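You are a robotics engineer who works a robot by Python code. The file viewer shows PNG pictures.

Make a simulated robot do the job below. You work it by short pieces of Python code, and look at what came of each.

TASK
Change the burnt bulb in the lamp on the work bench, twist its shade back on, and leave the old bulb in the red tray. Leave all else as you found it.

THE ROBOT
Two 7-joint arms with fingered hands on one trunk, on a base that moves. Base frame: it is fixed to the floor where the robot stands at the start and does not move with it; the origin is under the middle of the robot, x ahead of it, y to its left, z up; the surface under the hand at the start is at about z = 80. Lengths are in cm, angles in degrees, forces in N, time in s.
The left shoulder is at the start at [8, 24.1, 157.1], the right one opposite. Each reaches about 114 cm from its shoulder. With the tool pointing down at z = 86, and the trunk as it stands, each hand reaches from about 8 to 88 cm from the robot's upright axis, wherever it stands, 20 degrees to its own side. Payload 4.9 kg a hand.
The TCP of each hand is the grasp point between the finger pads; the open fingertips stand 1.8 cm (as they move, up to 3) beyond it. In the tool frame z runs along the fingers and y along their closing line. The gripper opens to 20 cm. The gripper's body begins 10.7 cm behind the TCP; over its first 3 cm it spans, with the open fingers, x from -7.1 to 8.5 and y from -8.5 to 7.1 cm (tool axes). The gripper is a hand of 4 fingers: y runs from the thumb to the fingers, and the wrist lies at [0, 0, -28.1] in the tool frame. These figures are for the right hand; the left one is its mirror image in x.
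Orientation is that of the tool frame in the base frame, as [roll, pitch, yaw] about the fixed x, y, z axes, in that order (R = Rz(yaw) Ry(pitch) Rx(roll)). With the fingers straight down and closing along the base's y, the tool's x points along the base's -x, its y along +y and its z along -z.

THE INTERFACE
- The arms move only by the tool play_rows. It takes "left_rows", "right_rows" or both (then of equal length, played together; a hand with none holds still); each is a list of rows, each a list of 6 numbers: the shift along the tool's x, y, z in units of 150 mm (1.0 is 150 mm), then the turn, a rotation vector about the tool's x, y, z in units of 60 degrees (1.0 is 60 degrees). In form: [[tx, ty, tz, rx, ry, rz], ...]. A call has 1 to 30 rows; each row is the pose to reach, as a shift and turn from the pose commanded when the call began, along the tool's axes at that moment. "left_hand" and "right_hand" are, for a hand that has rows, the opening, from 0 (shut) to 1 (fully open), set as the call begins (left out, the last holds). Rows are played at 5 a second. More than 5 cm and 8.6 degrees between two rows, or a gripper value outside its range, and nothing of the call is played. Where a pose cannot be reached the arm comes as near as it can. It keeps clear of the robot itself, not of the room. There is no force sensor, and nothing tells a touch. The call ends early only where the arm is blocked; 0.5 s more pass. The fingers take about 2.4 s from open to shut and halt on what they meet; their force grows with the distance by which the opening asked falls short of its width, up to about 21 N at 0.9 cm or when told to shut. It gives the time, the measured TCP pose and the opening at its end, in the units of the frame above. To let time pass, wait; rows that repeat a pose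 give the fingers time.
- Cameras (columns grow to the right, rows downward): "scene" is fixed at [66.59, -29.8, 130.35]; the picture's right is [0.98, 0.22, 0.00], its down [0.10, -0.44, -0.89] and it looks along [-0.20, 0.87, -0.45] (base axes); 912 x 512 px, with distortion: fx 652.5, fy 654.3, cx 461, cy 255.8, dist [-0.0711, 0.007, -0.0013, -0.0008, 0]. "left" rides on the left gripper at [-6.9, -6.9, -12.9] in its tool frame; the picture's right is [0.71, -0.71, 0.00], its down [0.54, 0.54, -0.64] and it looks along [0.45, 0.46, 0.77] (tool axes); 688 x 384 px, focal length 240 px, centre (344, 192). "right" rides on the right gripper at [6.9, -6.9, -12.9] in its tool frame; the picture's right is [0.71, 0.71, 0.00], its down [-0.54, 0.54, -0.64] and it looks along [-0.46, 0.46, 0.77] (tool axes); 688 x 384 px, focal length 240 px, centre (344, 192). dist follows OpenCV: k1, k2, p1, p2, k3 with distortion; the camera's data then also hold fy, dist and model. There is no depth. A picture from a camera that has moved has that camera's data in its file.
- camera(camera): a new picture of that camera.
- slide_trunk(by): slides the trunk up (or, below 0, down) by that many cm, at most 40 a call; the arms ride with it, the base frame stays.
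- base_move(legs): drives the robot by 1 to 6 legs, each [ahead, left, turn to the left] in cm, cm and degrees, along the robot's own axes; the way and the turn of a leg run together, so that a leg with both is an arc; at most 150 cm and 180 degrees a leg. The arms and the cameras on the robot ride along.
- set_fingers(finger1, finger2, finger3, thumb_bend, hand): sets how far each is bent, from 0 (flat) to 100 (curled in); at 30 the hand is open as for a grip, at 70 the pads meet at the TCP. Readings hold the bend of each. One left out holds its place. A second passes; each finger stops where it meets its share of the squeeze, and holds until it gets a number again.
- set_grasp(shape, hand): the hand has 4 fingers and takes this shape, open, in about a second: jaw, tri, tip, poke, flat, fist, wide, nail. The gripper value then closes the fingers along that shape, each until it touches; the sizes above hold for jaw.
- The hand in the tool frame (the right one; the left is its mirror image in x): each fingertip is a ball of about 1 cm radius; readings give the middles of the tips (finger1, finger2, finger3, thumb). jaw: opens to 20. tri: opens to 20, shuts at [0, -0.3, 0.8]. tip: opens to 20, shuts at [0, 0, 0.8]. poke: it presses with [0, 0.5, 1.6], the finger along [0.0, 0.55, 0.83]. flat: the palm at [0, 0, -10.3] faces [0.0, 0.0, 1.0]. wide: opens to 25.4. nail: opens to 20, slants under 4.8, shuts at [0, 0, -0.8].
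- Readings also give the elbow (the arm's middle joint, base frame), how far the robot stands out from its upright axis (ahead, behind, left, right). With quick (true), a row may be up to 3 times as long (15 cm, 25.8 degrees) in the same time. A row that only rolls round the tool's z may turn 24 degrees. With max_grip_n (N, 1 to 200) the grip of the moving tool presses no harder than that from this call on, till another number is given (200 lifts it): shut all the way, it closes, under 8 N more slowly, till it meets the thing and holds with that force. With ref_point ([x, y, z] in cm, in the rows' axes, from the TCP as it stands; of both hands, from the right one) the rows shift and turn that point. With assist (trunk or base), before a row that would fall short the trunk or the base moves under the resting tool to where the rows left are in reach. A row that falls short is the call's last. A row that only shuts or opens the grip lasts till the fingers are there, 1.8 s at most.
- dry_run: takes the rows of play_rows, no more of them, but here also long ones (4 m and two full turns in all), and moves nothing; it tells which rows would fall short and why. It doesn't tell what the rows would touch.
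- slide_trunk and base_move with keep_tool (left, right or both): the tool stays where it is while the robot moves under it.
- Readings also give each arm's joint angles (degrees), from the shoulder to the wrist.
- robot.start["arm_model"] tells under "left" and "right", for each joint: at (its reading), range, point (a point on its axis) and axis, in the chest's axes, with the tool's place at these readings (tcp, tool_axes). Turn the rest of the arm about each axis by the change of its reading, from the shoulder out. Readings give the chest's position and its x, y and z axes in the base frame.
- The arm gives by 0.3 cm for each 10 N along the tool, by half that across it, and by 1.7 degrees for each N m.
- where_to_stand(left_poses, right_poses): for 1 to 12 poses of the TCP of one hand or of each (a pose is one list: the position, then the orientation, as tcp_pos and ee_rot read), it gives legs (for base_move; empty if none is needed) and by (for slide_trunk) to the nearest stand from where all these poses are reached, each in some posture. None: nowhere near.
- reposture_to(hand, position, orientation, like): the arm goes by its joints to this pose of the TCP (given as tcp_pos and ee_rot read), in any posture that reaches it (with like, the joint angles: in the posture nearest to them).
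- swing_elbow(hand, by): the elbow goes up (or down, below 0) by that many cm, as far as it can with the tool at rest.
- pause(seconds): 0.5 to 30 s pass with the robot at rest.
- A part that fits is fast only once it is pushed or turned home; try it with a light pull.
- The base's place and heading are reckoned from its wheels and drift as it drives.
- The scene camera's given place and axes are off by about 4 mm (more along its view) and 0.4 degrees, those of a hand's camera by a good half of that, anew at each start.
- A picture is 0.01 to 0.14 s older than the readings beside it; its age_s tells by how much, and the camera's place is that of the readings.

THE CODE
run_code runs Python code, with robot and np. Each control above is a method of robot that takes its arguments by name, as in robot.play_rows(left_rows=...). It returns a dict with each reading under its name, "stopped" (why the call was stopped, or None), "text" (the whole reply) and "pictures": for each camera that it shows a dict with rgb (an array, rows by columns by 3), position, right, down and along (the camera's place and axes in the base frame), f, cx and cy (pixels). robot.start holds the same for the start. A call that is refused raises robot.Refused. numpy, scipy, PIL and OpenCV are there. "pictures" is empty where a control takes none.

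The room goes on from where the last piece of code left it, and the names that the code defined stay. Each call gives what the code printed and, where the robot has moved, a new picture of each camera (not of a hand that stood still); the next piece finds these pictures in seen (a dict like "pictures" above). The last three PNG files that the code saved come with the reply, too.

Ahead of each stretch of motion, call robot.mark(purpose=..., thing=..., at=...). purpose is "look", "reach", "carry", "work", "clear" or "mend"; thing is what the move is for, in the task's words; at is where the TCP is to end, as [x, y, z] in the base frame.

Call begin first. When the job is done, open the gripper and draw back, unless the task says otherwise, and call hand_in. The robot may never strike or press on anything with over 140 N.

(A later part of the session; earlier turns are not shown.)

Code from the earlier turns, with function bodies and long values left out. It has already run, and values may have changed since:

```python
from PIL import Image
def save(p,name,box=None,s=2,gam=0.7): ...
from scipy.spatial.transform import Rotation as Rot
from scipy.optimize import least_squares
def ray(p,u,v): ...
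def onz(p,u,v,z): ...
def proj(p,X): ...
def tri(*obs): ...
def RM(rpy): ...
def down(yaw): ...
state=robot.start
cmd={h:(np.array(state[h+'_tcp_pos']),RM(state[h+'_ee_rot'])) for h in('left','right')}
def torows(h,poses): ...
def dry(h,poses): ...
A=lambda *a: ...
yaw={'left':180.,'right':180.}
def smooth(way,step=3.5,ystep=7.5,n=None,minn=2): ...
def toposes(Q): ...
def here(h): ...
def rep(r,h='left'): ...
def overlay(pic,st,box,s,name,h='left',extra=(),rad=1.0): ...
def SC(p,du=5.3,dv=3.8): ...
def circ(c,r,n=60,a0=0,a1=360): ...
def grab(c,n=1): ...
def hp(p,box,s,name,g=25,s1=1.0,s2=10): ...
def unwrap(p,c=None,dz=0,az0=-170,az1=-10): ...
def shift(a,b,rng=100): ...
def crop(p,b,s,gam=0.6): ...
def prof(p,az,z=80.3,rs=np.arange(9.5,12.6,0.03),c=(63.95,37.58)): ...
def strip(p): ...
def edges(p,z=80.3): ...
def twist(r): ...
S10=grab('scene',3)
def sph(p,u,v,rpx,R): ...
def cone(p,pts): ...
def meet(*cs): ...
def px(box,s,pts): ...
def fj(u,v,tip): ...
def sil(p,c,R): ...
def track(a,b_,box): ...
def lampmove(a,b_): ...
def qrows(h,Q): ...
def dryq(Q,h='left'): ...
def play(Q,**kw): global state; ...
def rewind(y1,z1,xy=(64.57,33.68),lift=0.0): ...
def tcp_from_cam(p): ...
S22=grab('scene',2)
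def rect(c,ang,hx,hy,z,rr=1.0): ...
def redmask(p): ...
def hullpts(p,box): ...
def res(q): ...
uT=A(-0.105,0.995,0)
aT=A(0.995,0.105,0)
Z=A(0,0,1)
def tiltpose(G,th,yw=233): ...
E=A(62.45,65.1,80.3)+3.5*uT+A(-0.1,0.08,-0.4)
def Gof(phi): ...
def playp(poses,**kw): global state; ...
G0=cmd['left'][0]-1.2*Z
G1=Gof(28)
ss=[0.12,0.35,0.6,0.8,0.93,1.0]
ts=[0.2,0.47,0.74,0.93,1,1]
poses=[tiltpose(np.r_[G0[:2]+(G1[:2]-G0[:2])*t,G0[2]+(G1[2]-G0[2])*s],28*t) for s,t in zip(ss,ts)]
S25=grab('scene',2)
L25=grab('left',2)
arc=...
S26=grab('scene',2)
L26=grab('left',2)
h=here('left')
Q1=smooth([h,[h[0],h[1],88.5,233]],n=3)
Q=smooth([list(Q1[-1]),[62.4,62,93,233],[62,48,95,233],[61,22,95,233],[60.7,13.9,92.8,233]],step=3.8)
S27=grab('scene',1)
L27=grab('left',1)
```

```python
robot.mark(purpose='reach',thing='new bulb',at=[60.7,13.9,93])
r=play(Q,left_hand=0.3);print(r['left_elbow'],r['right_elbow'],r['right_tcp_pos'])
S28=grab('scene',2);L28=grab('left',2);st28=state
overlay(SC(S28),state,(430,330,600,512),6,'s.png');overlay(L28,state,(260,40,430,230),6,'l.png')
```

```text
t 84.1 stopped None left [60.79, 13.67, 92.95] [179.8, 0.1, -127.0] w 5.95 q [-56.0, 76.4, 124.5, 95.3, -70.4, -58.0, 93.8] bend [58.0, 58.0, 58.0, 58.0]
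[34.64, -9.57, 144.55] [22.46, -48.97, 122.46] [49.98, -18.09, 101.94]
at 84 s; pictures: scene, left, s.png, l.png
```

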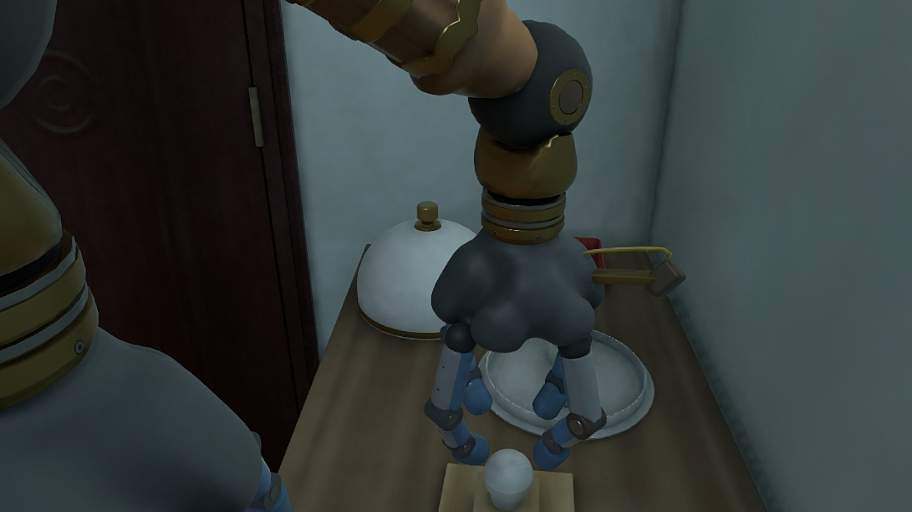

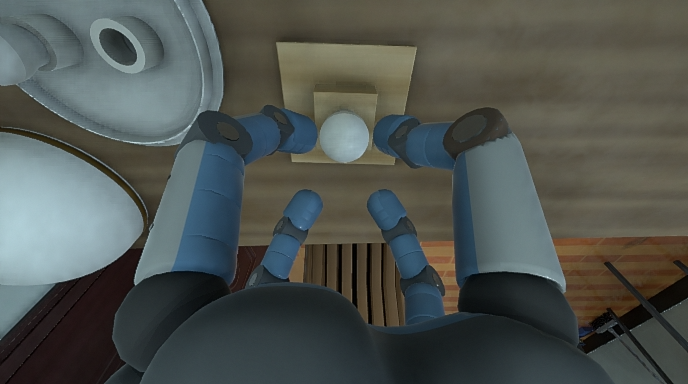

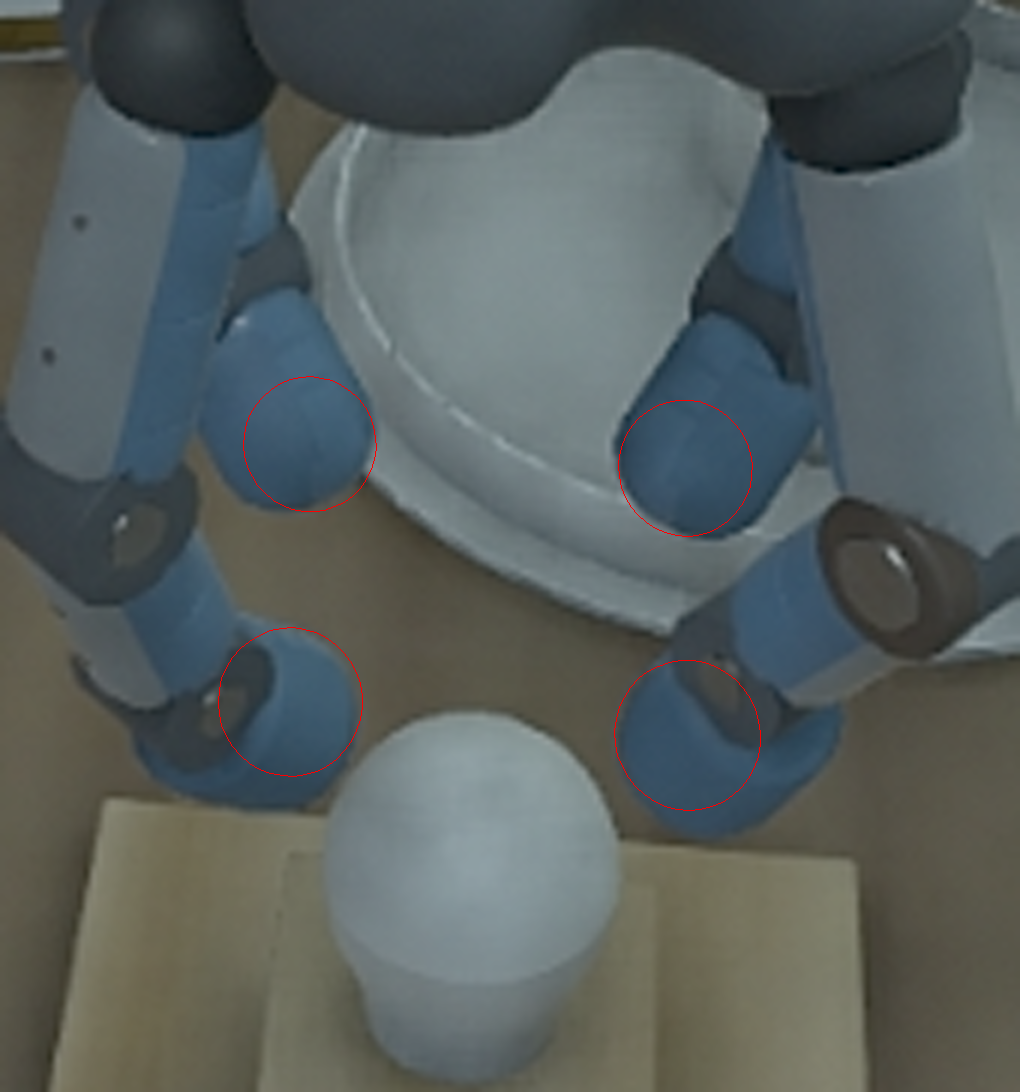

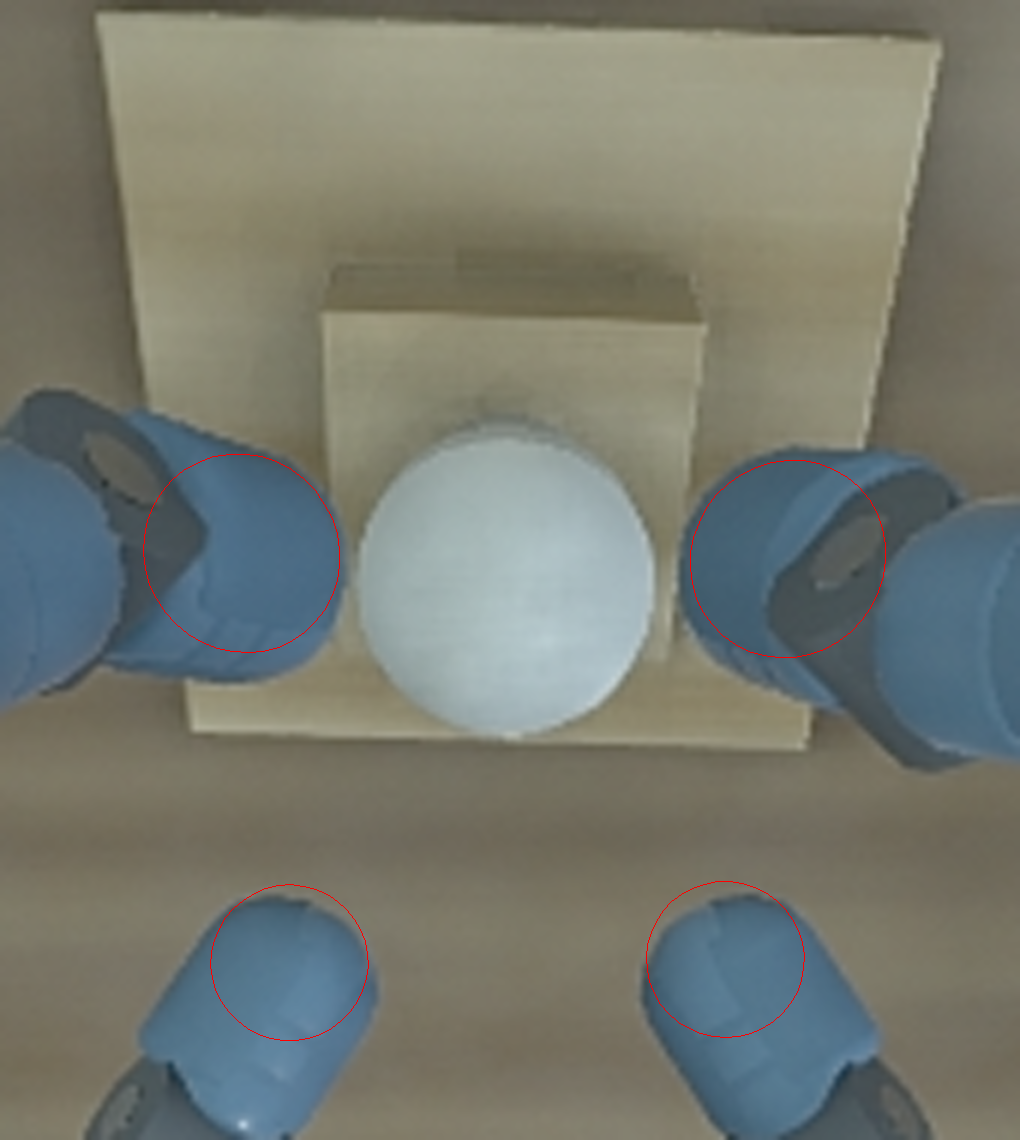

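```python
cs=cone(SC(S28),px((430,330),6,[(324,860),(472,711),(621,860),(367,755),(578,755)]))
cl=cone(L28,px((260,40),6,[(358,585),(656,585),(507,739),(507,434)]))
print('spare',meet(cs,cl))
print('block top',tri((SC(S28),430+657/6,330+884/6),(L28,260+323/6,40+310/6)))
save(S27,'s.png',(535,355,600,415),14,0.7);save(L28,'l.png',(70,0,180,90),10,0.7)
```

```text
spare (array([60.57, 13.66, 86.76]), [0.14, 0.14], [2.24, 2.16])
block top (array([63.14, 16.81, 83.74]), [0.12, 0.12])
at 84 s; pictures: s.png, l.png
```

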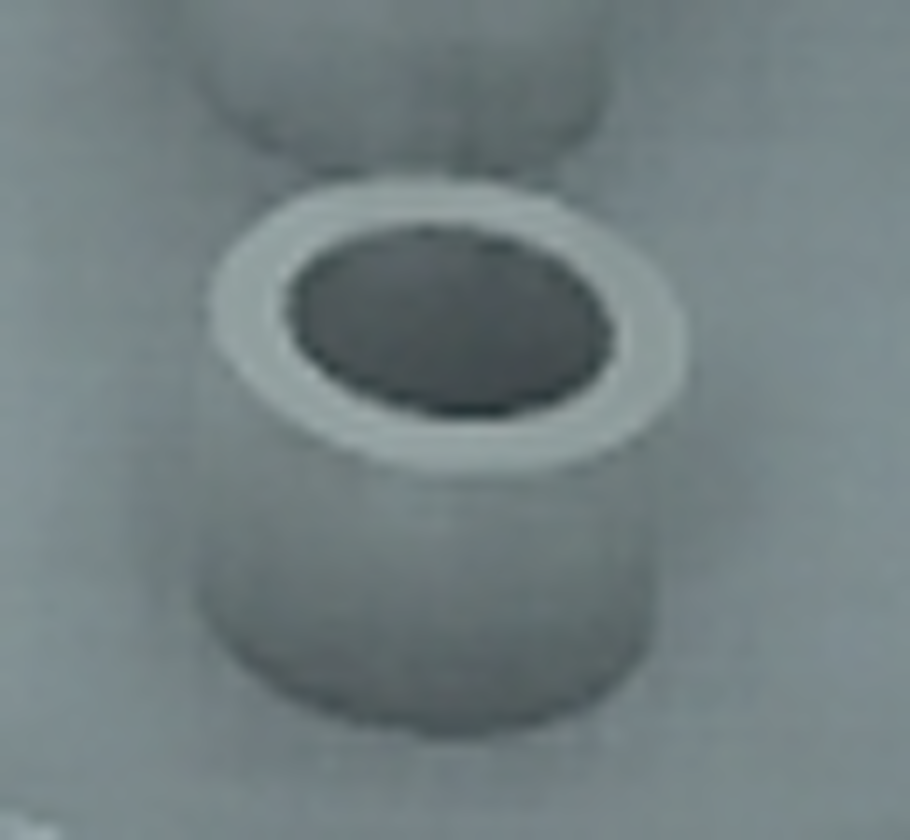

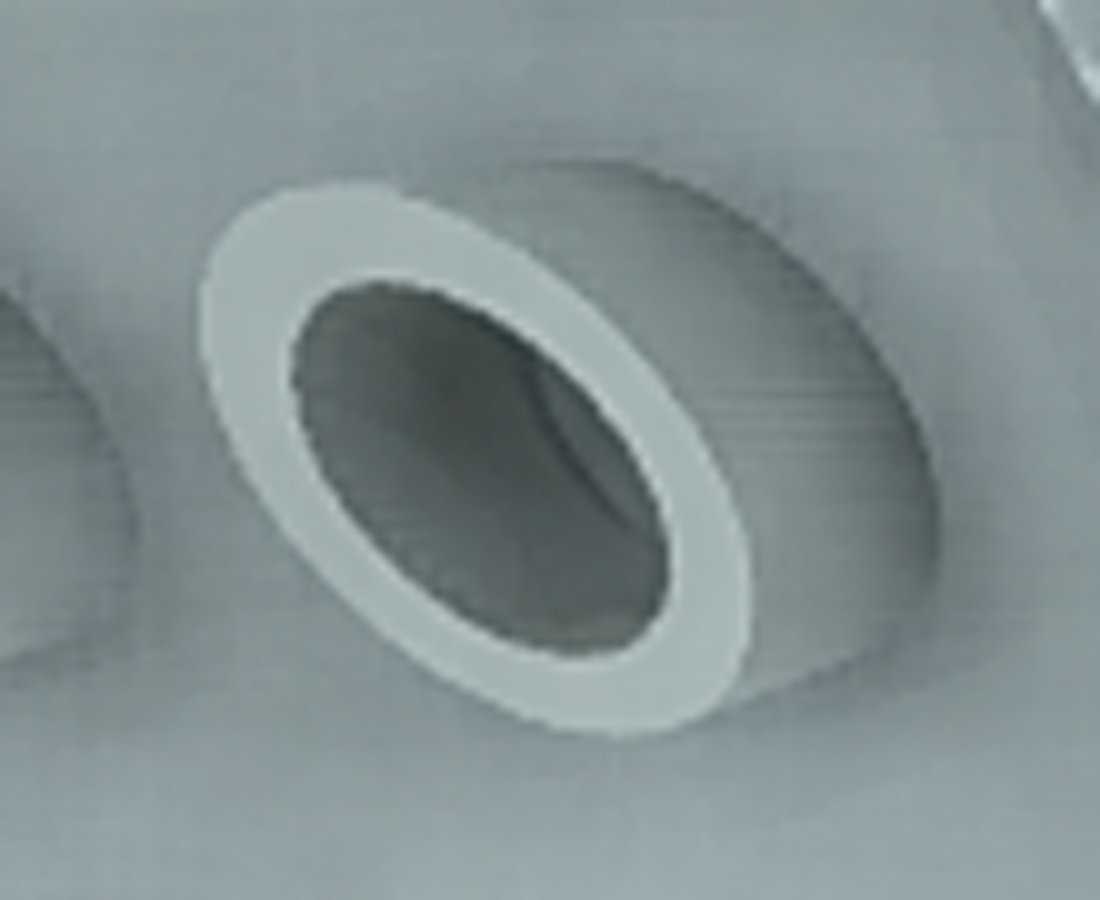

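```python
print('socket',tri((SC(S27),535+450/14,355+322/14),(L28,70+481/10,470/10)),[onz(SC(S27),535+450/14,355+322/14,z) for z in(83.3,83.5,83.7)])
h=here('left')
robot.mark(purpose='reach',thing='new bulb',at=[60.63,13.7,87.95])
r=play(smooth([h,[60.56,13.9,87.72,233]],step=1.8))
S29=grab('scene',1);L29=grab('left',1);st29=state
overlay(SC(S29),state,(430,380,600,512),6,'s.png');overlay(L29,state,(280,90,410,240),7,'l.png')
```

```text
socket (array([64.5 , 32.02, 84.52]), [0.01, 0.01]) [array([64.43, 33.68, 83.3 ]), array([64.44, 33.41, 83.5 ]), array([64.45, 33.14, 83.7 ])]
t 85.3 stopped None left [60.52, 13.67, 87.97] [179.8, 0.1, -127.0] w 5.95 q [-54.7, 71.8, 126.1, 89.4, -68.3, -55.6, 95.6] bend [58.0, 58.0, 58.0, 58.0]
at 85 s; pictures: scene, left, s.png, l.png
```

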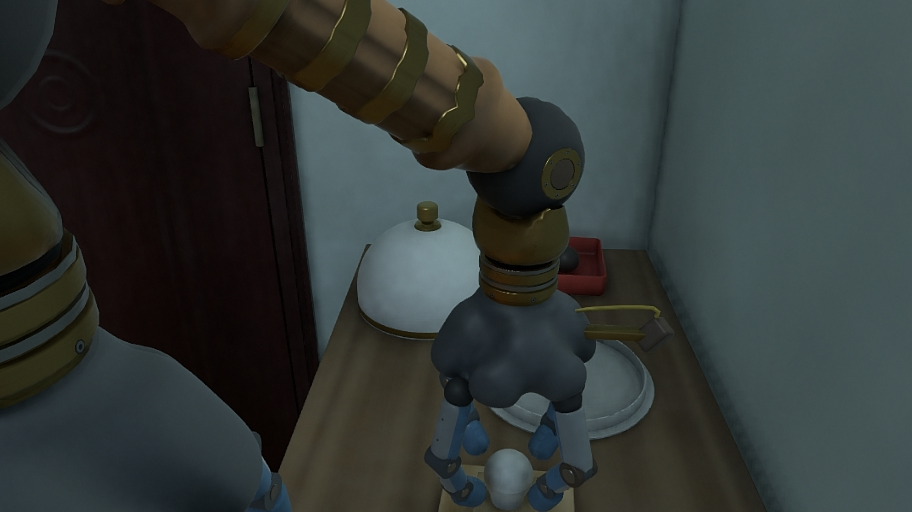

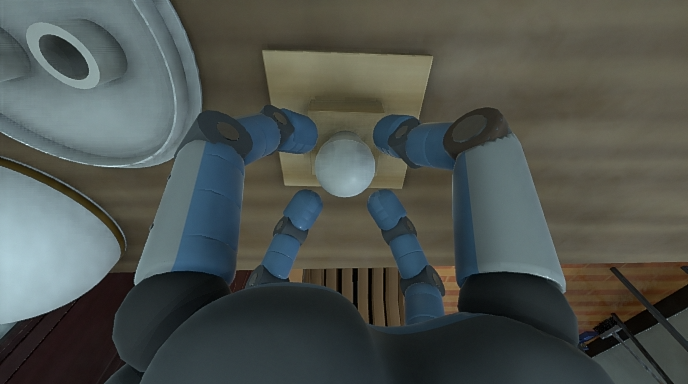

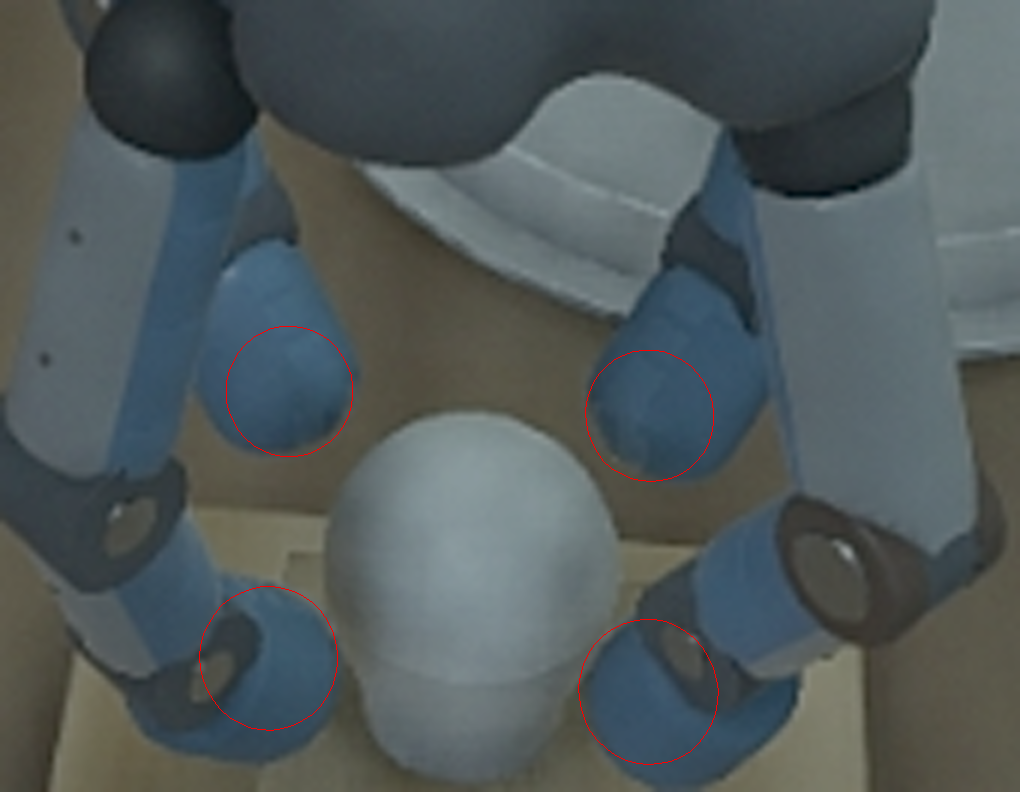

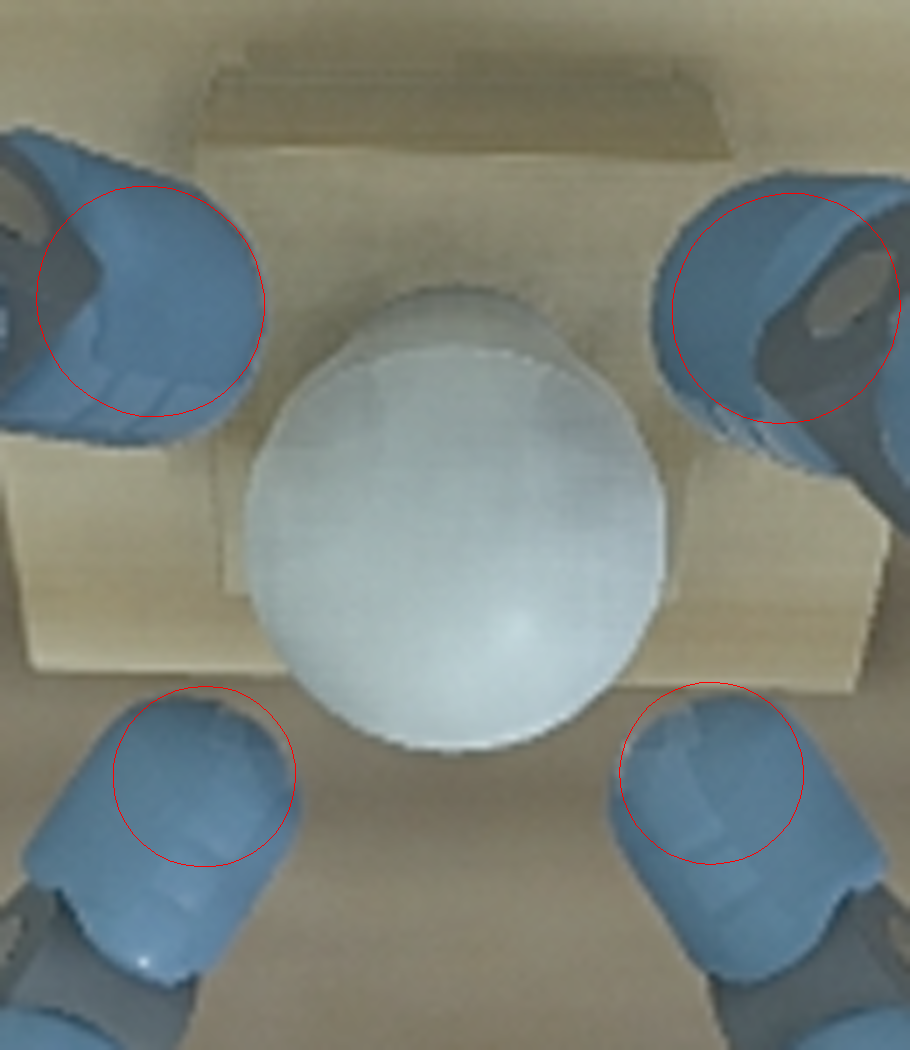

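```python
r=play(np.array([here('left')]),left_hand=0.0,max_grip_n=14);print(r['left_fingertips'])
h=here('left')
Q=smooth([h,[60.56,13.9,91.0,233],[61,16,92.3,243],[64.2,31.5,92,310],[64.42,33.53,90.4,322.4]],step=1.9,ystep=7.6)
print(len(Q),dryq(Q))
if r['left_width']>3:
    robot.mark(purpose='carry',thing='new bulb',at=[64.45,33.53,90.7])
    r=play(Q);print(r['left_fingertips'])
    S30=grab('scene',3);L30=grab('left',3);st30=state
    save(S30,'s.png',(530,305,610,415),10,0.7);save(L30,'l.png',(300,85,390,205),10,0.7)
```

```text
t 86.8 stopped None left [60.54, 13.67, 88.01] [179.8, 0.2, -127.0] w 3.35 q [-54.7, 71.9, 126.1, 89.5, -68.2, -55.6, 95.5] bend [64.0, 64.0, 63.0, 63.0]
[[-2.5, 0.07, 0.8], [0.02, 2.59, 0.81], [2.7, 0.05, 0.74], [0.0, -2.63, 0.81]]
16 every row is in reach
t 90.4 stopped None left [64.3, 33.66, 90.59] [-179.9, 0.1, -37.5] w 3.33 q [-29.9, 76.8, 127.0, 86.9, -75.6, -53.1, 166.3] bend [64.0, 64.0, 64.0, 63.0]
[[-2.5, 0.07, 0.8], [-0.04, 2.55, 0.76], [2.57, 0.0, 0.81], [-0.08, -2.5, 0.78]]
at 90 s; pictures: scene, left, s.png, l.png
```

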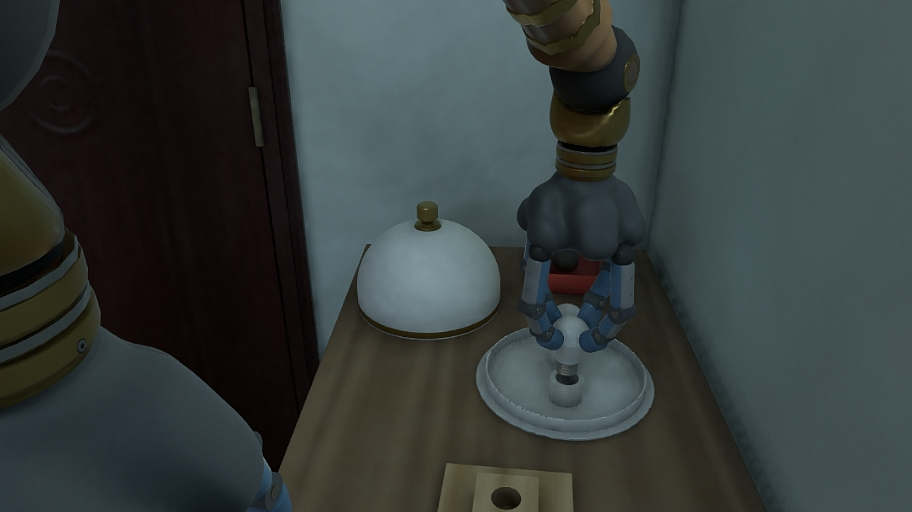

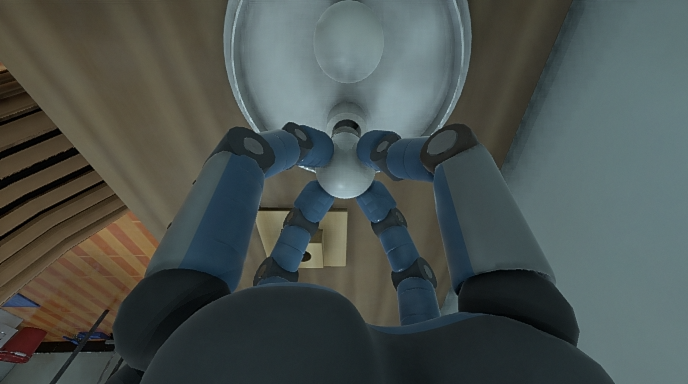

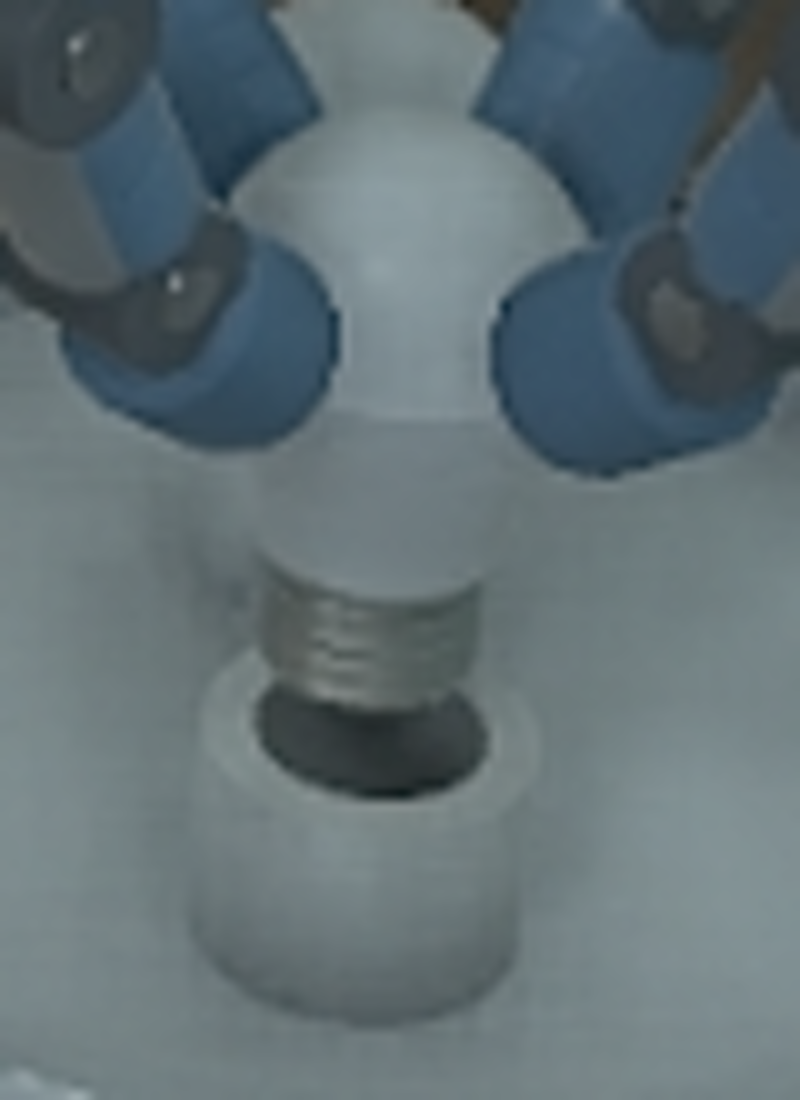

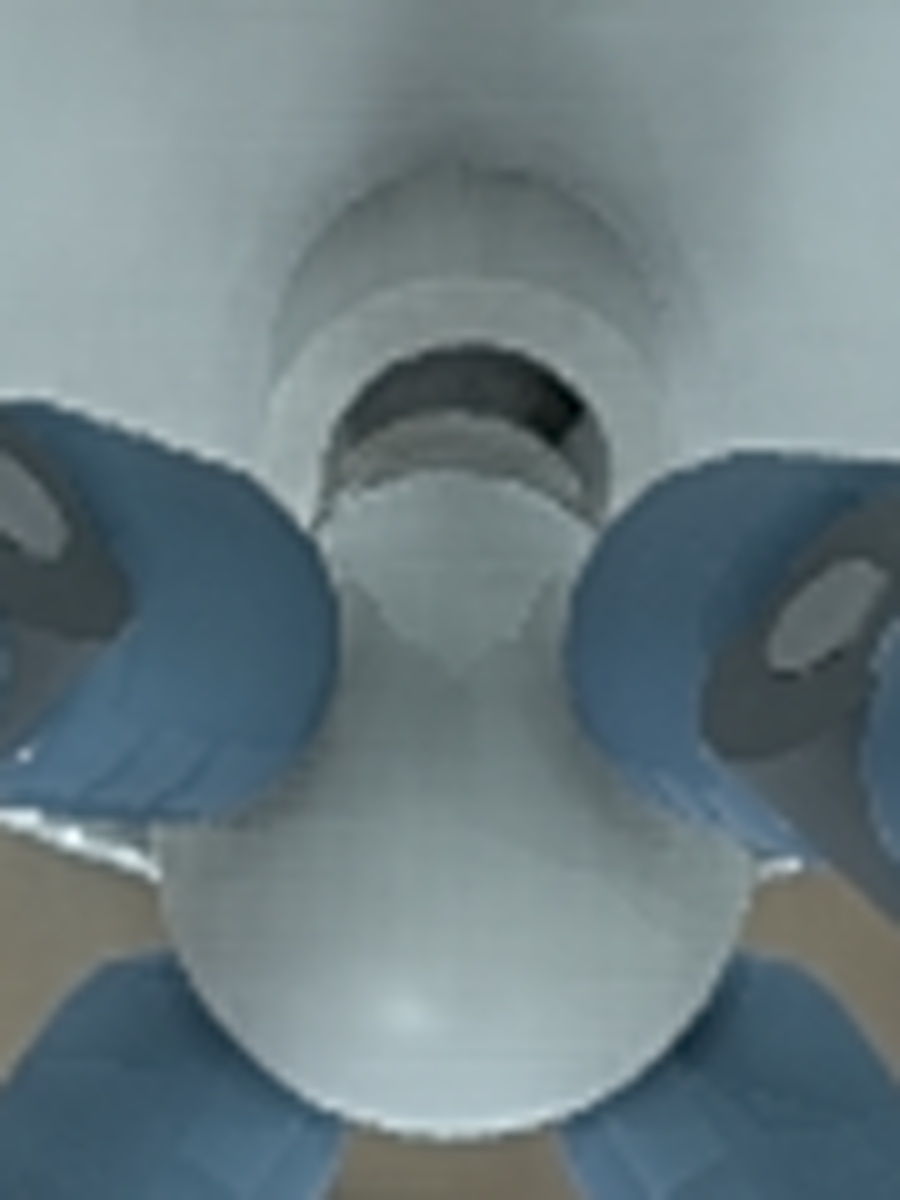

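```python
def fitc(obs,x0,fixr=None):
    def res(q):
        o=[]
        for p,pts in obs:
            for u,v in pts: o.append(np.linalg.norm(onz(p,u,v,q[2])[:2]-q[:2])-(fixr or q[3]))
        return o
    f=least_squares(res,x0);return f.x,np.abs(f.fun).max()
sb=(530,305);lb=(300,85)
sock=fitc([(SC(S30),px(sb,10,[(255,722),(290,772),(385,799),(465,777),(489,740)])),(SC(S27),px((535,355),14,[(286,310),(440,224),(615,335),(465,420)])),(L30,px(lb,10,[(323,485),(360,392),(467,344),(570,390),(611,485)]))],[64.4,33.5,83.4,1.4]);print(sock)
cap=fitc([(SC(S30),px(sb,10,[(262,645),(300,693),(375,713),(440,700),(474,662)])),(L30,px(lb,10,[(330,485),(380,432),(455,410),(535,437),(582,490)]))],[64.4,33.5,84.4,1.3]);print(cap)
neck=fitc([(SC(S30),px(sb,10,[(258,540),(300,580),(385,603),(450,592),(487,565)])),(L30,px(lb,10,[(325,522),(385,484),(455,469),(530,485),(592,525)]))],[64.4,33.5,86,1.3]);print(neck)
```

```text
(array([64.43, 33.47, 83.48,  1.35]), np.float64(0.062112817185451696))
(array([64.3 , 33.49, 84.59,  1.23]), np.float64(0.025071640100185144))
(array([64.27, 33.59, 86.19,  1.39]), np.float64(0.022893081290210615))
at 90 s; pictures: none, as the robot has not moved
```

```python
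robot.mark(purpose='work',thing='new bulb',at=[64.43,33.55,88.6])
Q=np.array([[64.52,33.5,90.1,322.4],[64.53,33.49,89.6,322.4],[64.53,33.47,89.1,322.4],[64.53,33.45,88.6,322.4],[64.53,33.45,88.25,322.4]])
r=play(Q);print(r['left_fingertips'])
S31=grab('scene',2);L31=grab('left',2);lampmove(S30,S31)
Image.fromarray(np.hstack([crop(S22,(520,290,620,420),7),crop(S31,(520,290,620,420),7)])).save('s.png');save(L31,'l.png',(300,85,390,205),8,0.7)
```

```text
t 91.8 stopped None left [64.54, 33.49, 88.82] [-179.7, 0.1, -37.5] w 3.31 q [-29.4, 74.7, 127.2, 83.9, -75.2, -52.2, 167.6] bend [65.0, 65.0, 64.0, 63.0]
[[-2.35, -0.08, 0.7], [0.0, 2.33, 0.63], [2.48, 0.02, 0.65], [-0.08, -2.5, 0.78]]
base L [-0.03  0.09  1.  ] R [0.02 0.09 1.  ] front [0.16 0.12 0.99] socket [0.04 0.12 0.98] neck [-2.68  2.83  0.51]
at 92 s; pictures: scene, left, s.png, l.png
```

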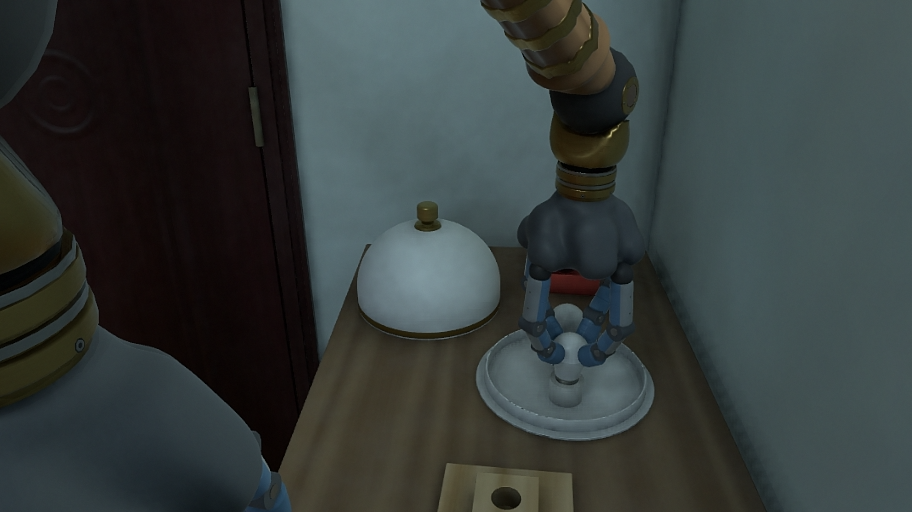

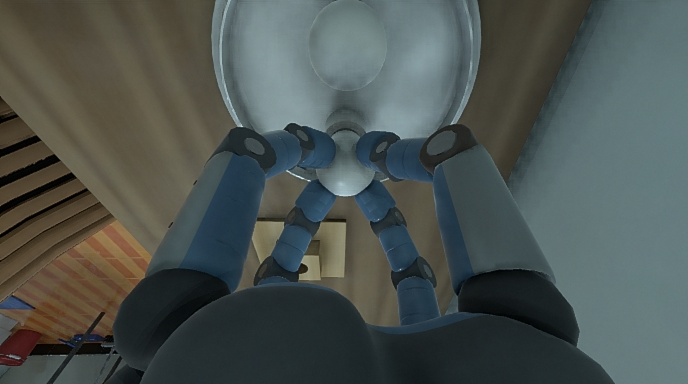

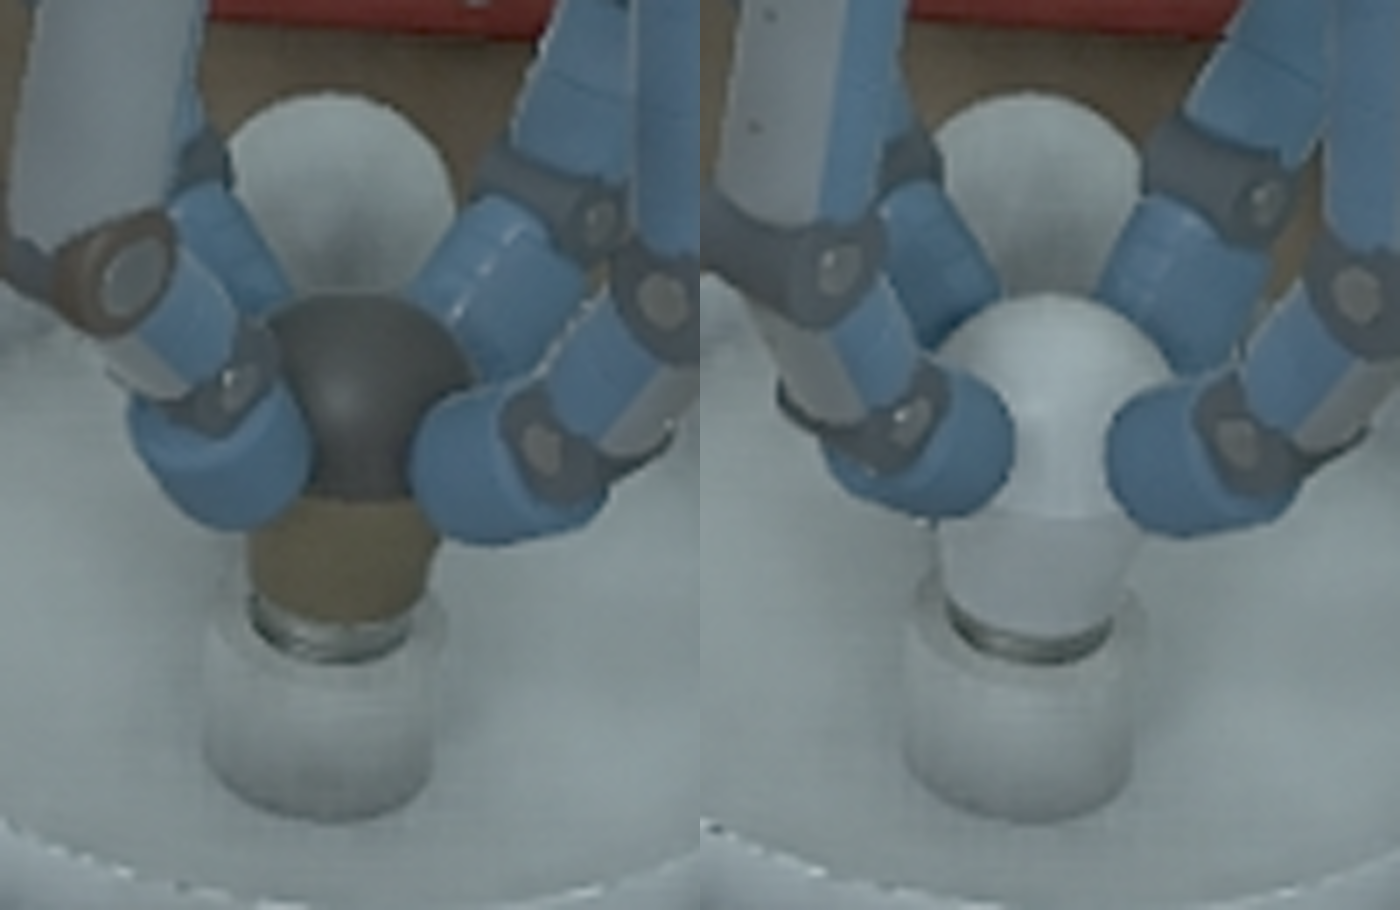

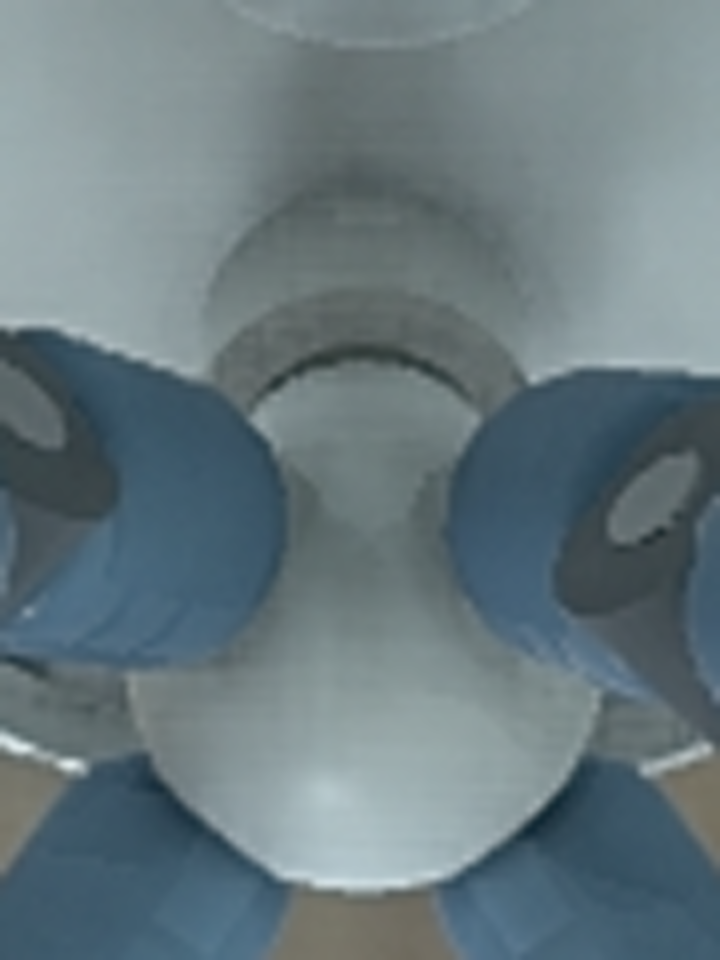

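```python
h=here('left')
Q=smooth([h,[64.48,33.47,88.25,232],[64.47,33.47,88.05,-37.6]],ystep=17);print(len(Q),dryq(Q))
r=play(Q);print(twist(r),r['left_fingertips'])
S32=grab('scene',2);L32=grab('left',2);lampmove(S31,S32);print('seam',track(S31,S32,(566,358,577,370)))
Image.fromarray(np.hstack([crop(S31,(520,290,620,420),7),crop(S32,(520,290,620,420),7)])).save('s.png')
```

```text
23 every row is in reach
t 96.8 stopped None left [64.41, 33.4, 88.55] [-179.9, 0.1, -37.8] w 3.31 q [-38.4, 27.7, 70.5, 83.5, -26.2, -92.9, -159.0] bend [65.0, 66.0, 65.0, 63.0]
[ 0.   -2.01 -3.42  1.44] [[-2.39, 0.0, 0.74], [0.08, 2.28, 0.57], [2.34, -0.14, 0.72], [0.06, -2.38, 0.73]]
base L [-0.12  0.04  0.99] R [-0.02  0.04  1.  ] front [-0.21 -0.03  1.  ] socket [-0.06  0.05  0.99] neck [-0.36  0.87  0.78]
seam [-2.54  2.39  0.93]
at 97 s; pictures: scene, s.png
```

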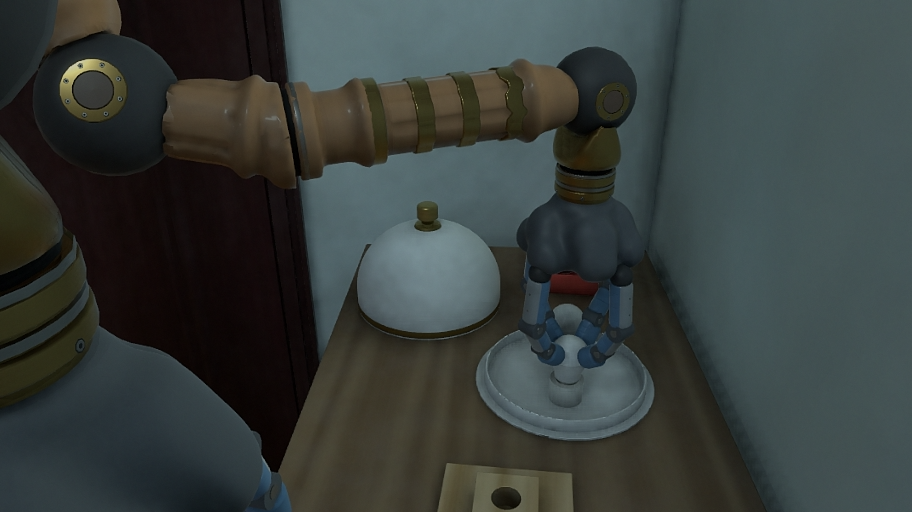

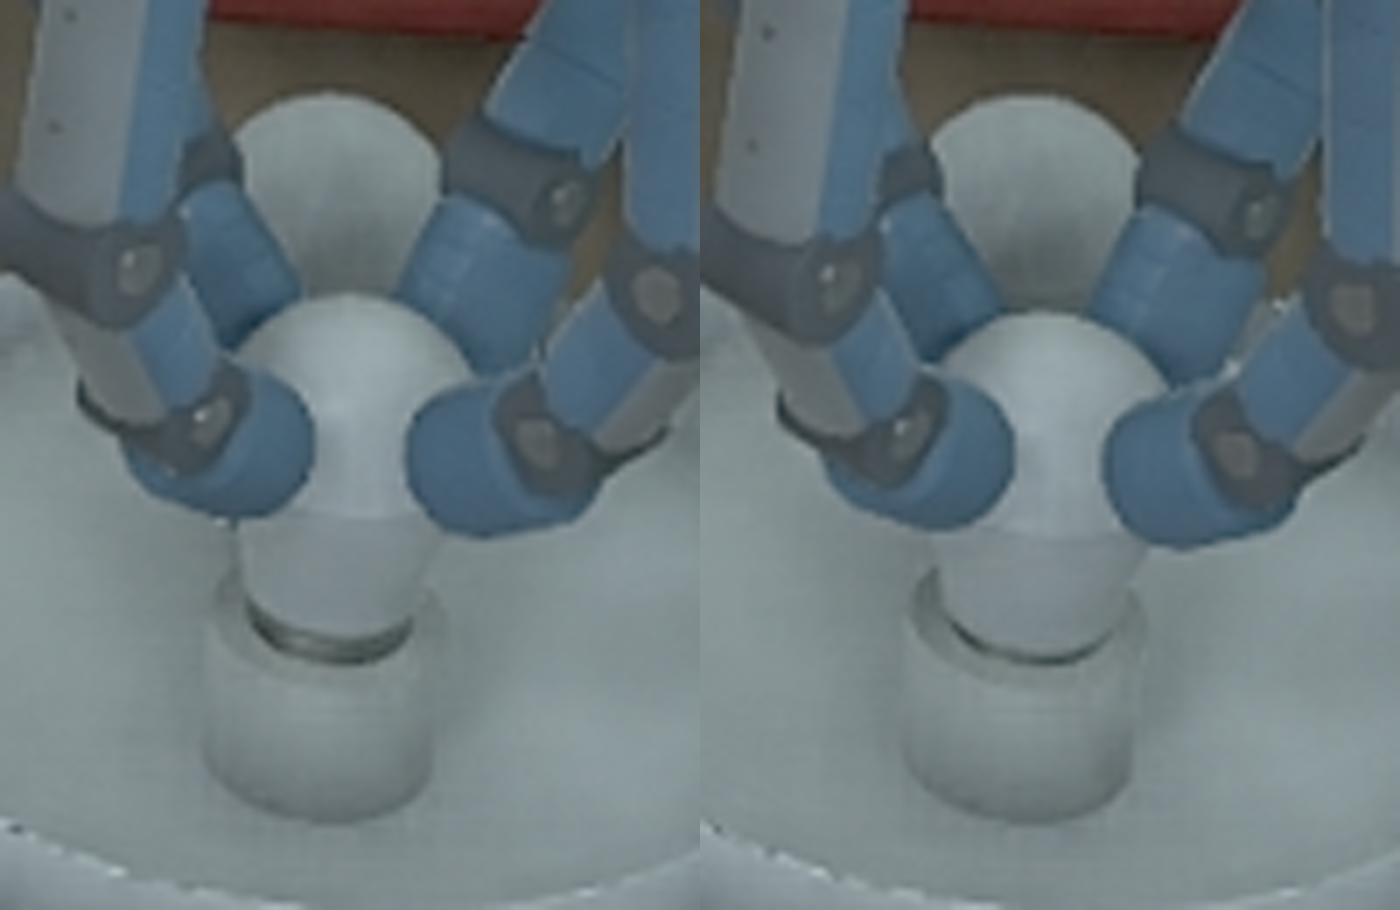

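```python
h=here('left')
r=play(np.array([[h[0],h[1],h[2]+0.3,h[3]],[h[0],h[1],h[2]+0.5,h[3]]]),left_hand=0.23)
Q=rewind(322.4,88.05,xy=(64.45,33.47),lift=0.1);print(len(Q),dryq(Q))
r=play(Q)
S33=grab('scene',2);lampmove(S32,S33)
r=play(np.array([here('left')]),left_hand=0.0,max_grip_n=14);print(r['left_fingertips'])
S34=grab('scene',2)
h=here('left')
Q=smooth([h,[64.45,33.47,h[2]-0.27,52.4]],ystep=17)
r=play(Q);print(twist(r),r['left_fingertips'])
S35=grab('scene',2);lampmove(S34,S35);print('top',track(S34,S35,(565,330,575,341)))
Image.fromarray(np.hstack([crop(S34,(520,290,620,420),7),crop(S35,(520,290,620,420),7)])).save('s.png')
```

```text
t 97.6 stopped None left [64.37, 33.56, 88.87] [-179.8, 0.1, -37.4] w 3.83 q [-38.6, 27.7, 70.5, 84.2, -26.1, -93.4, -158.9] bend [64.0, 64.0, 63.0, 62.0]
20 every row is in reach
t 102.1 stopped None left [64.37, 33.47, 88.39] [-179.6, 0.2, -37.3] w 4.53 q [-29.1, 74.9, 128.0, 83.8, -75.4, -51.4, 167.6] bend [61.0, 61.0, 61.0, 61.0]
base L [-0.03 -0.03  1.  ] R [0.02 0.06 1.  ] front [ 0.02 -0.02  1.  ] socket [ 0.02 -0.06  0.98] neck [0.08 0.02 0.99]
t 103.2 stopped None left [64.39, 33.51, 88.43] [-179.7, 0.1, -37.5] w 3.18 q [-29.1, 74.9, 127.9, 83.8, -75.4, -51.4, 167.5] bend [64.0, 64.0, 64.0, 63.0]
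[[-2.51, -0.03, 0.8], [0.01, 2.51, 0.91], [2.62, 0.05, 0.82], [0.1, -2.56, 0.82]]
t 107.0 stopped None left [64.45, 33.25, 88.09] [-179.9, -0.1, 52.0] w 3.24 q [-42.3, 41.8, 91.2, 83.1, -42.0, -83.9, -81.9] bend [64.0, 64.0, 64.0, 63.0]
[ 1.2   2.77  3.3  -1.21] [[-2.38, -0.05, 0.76], [-0.12, 2.48, 0.83], [2.43, 0.14, 0.76], [-0.05, -2.36, 0.75]]
base L [-0.24  0.5   0.99] R [-0.16  0.34  0.99] front [-0.47  0.49  0.97] socket [-0.28  0.54  0.96] neck [-0.47  1.27  0.79]
top [-0.23  2.37  0.99]
at 107 s; pictures: scene, left, s.png
```

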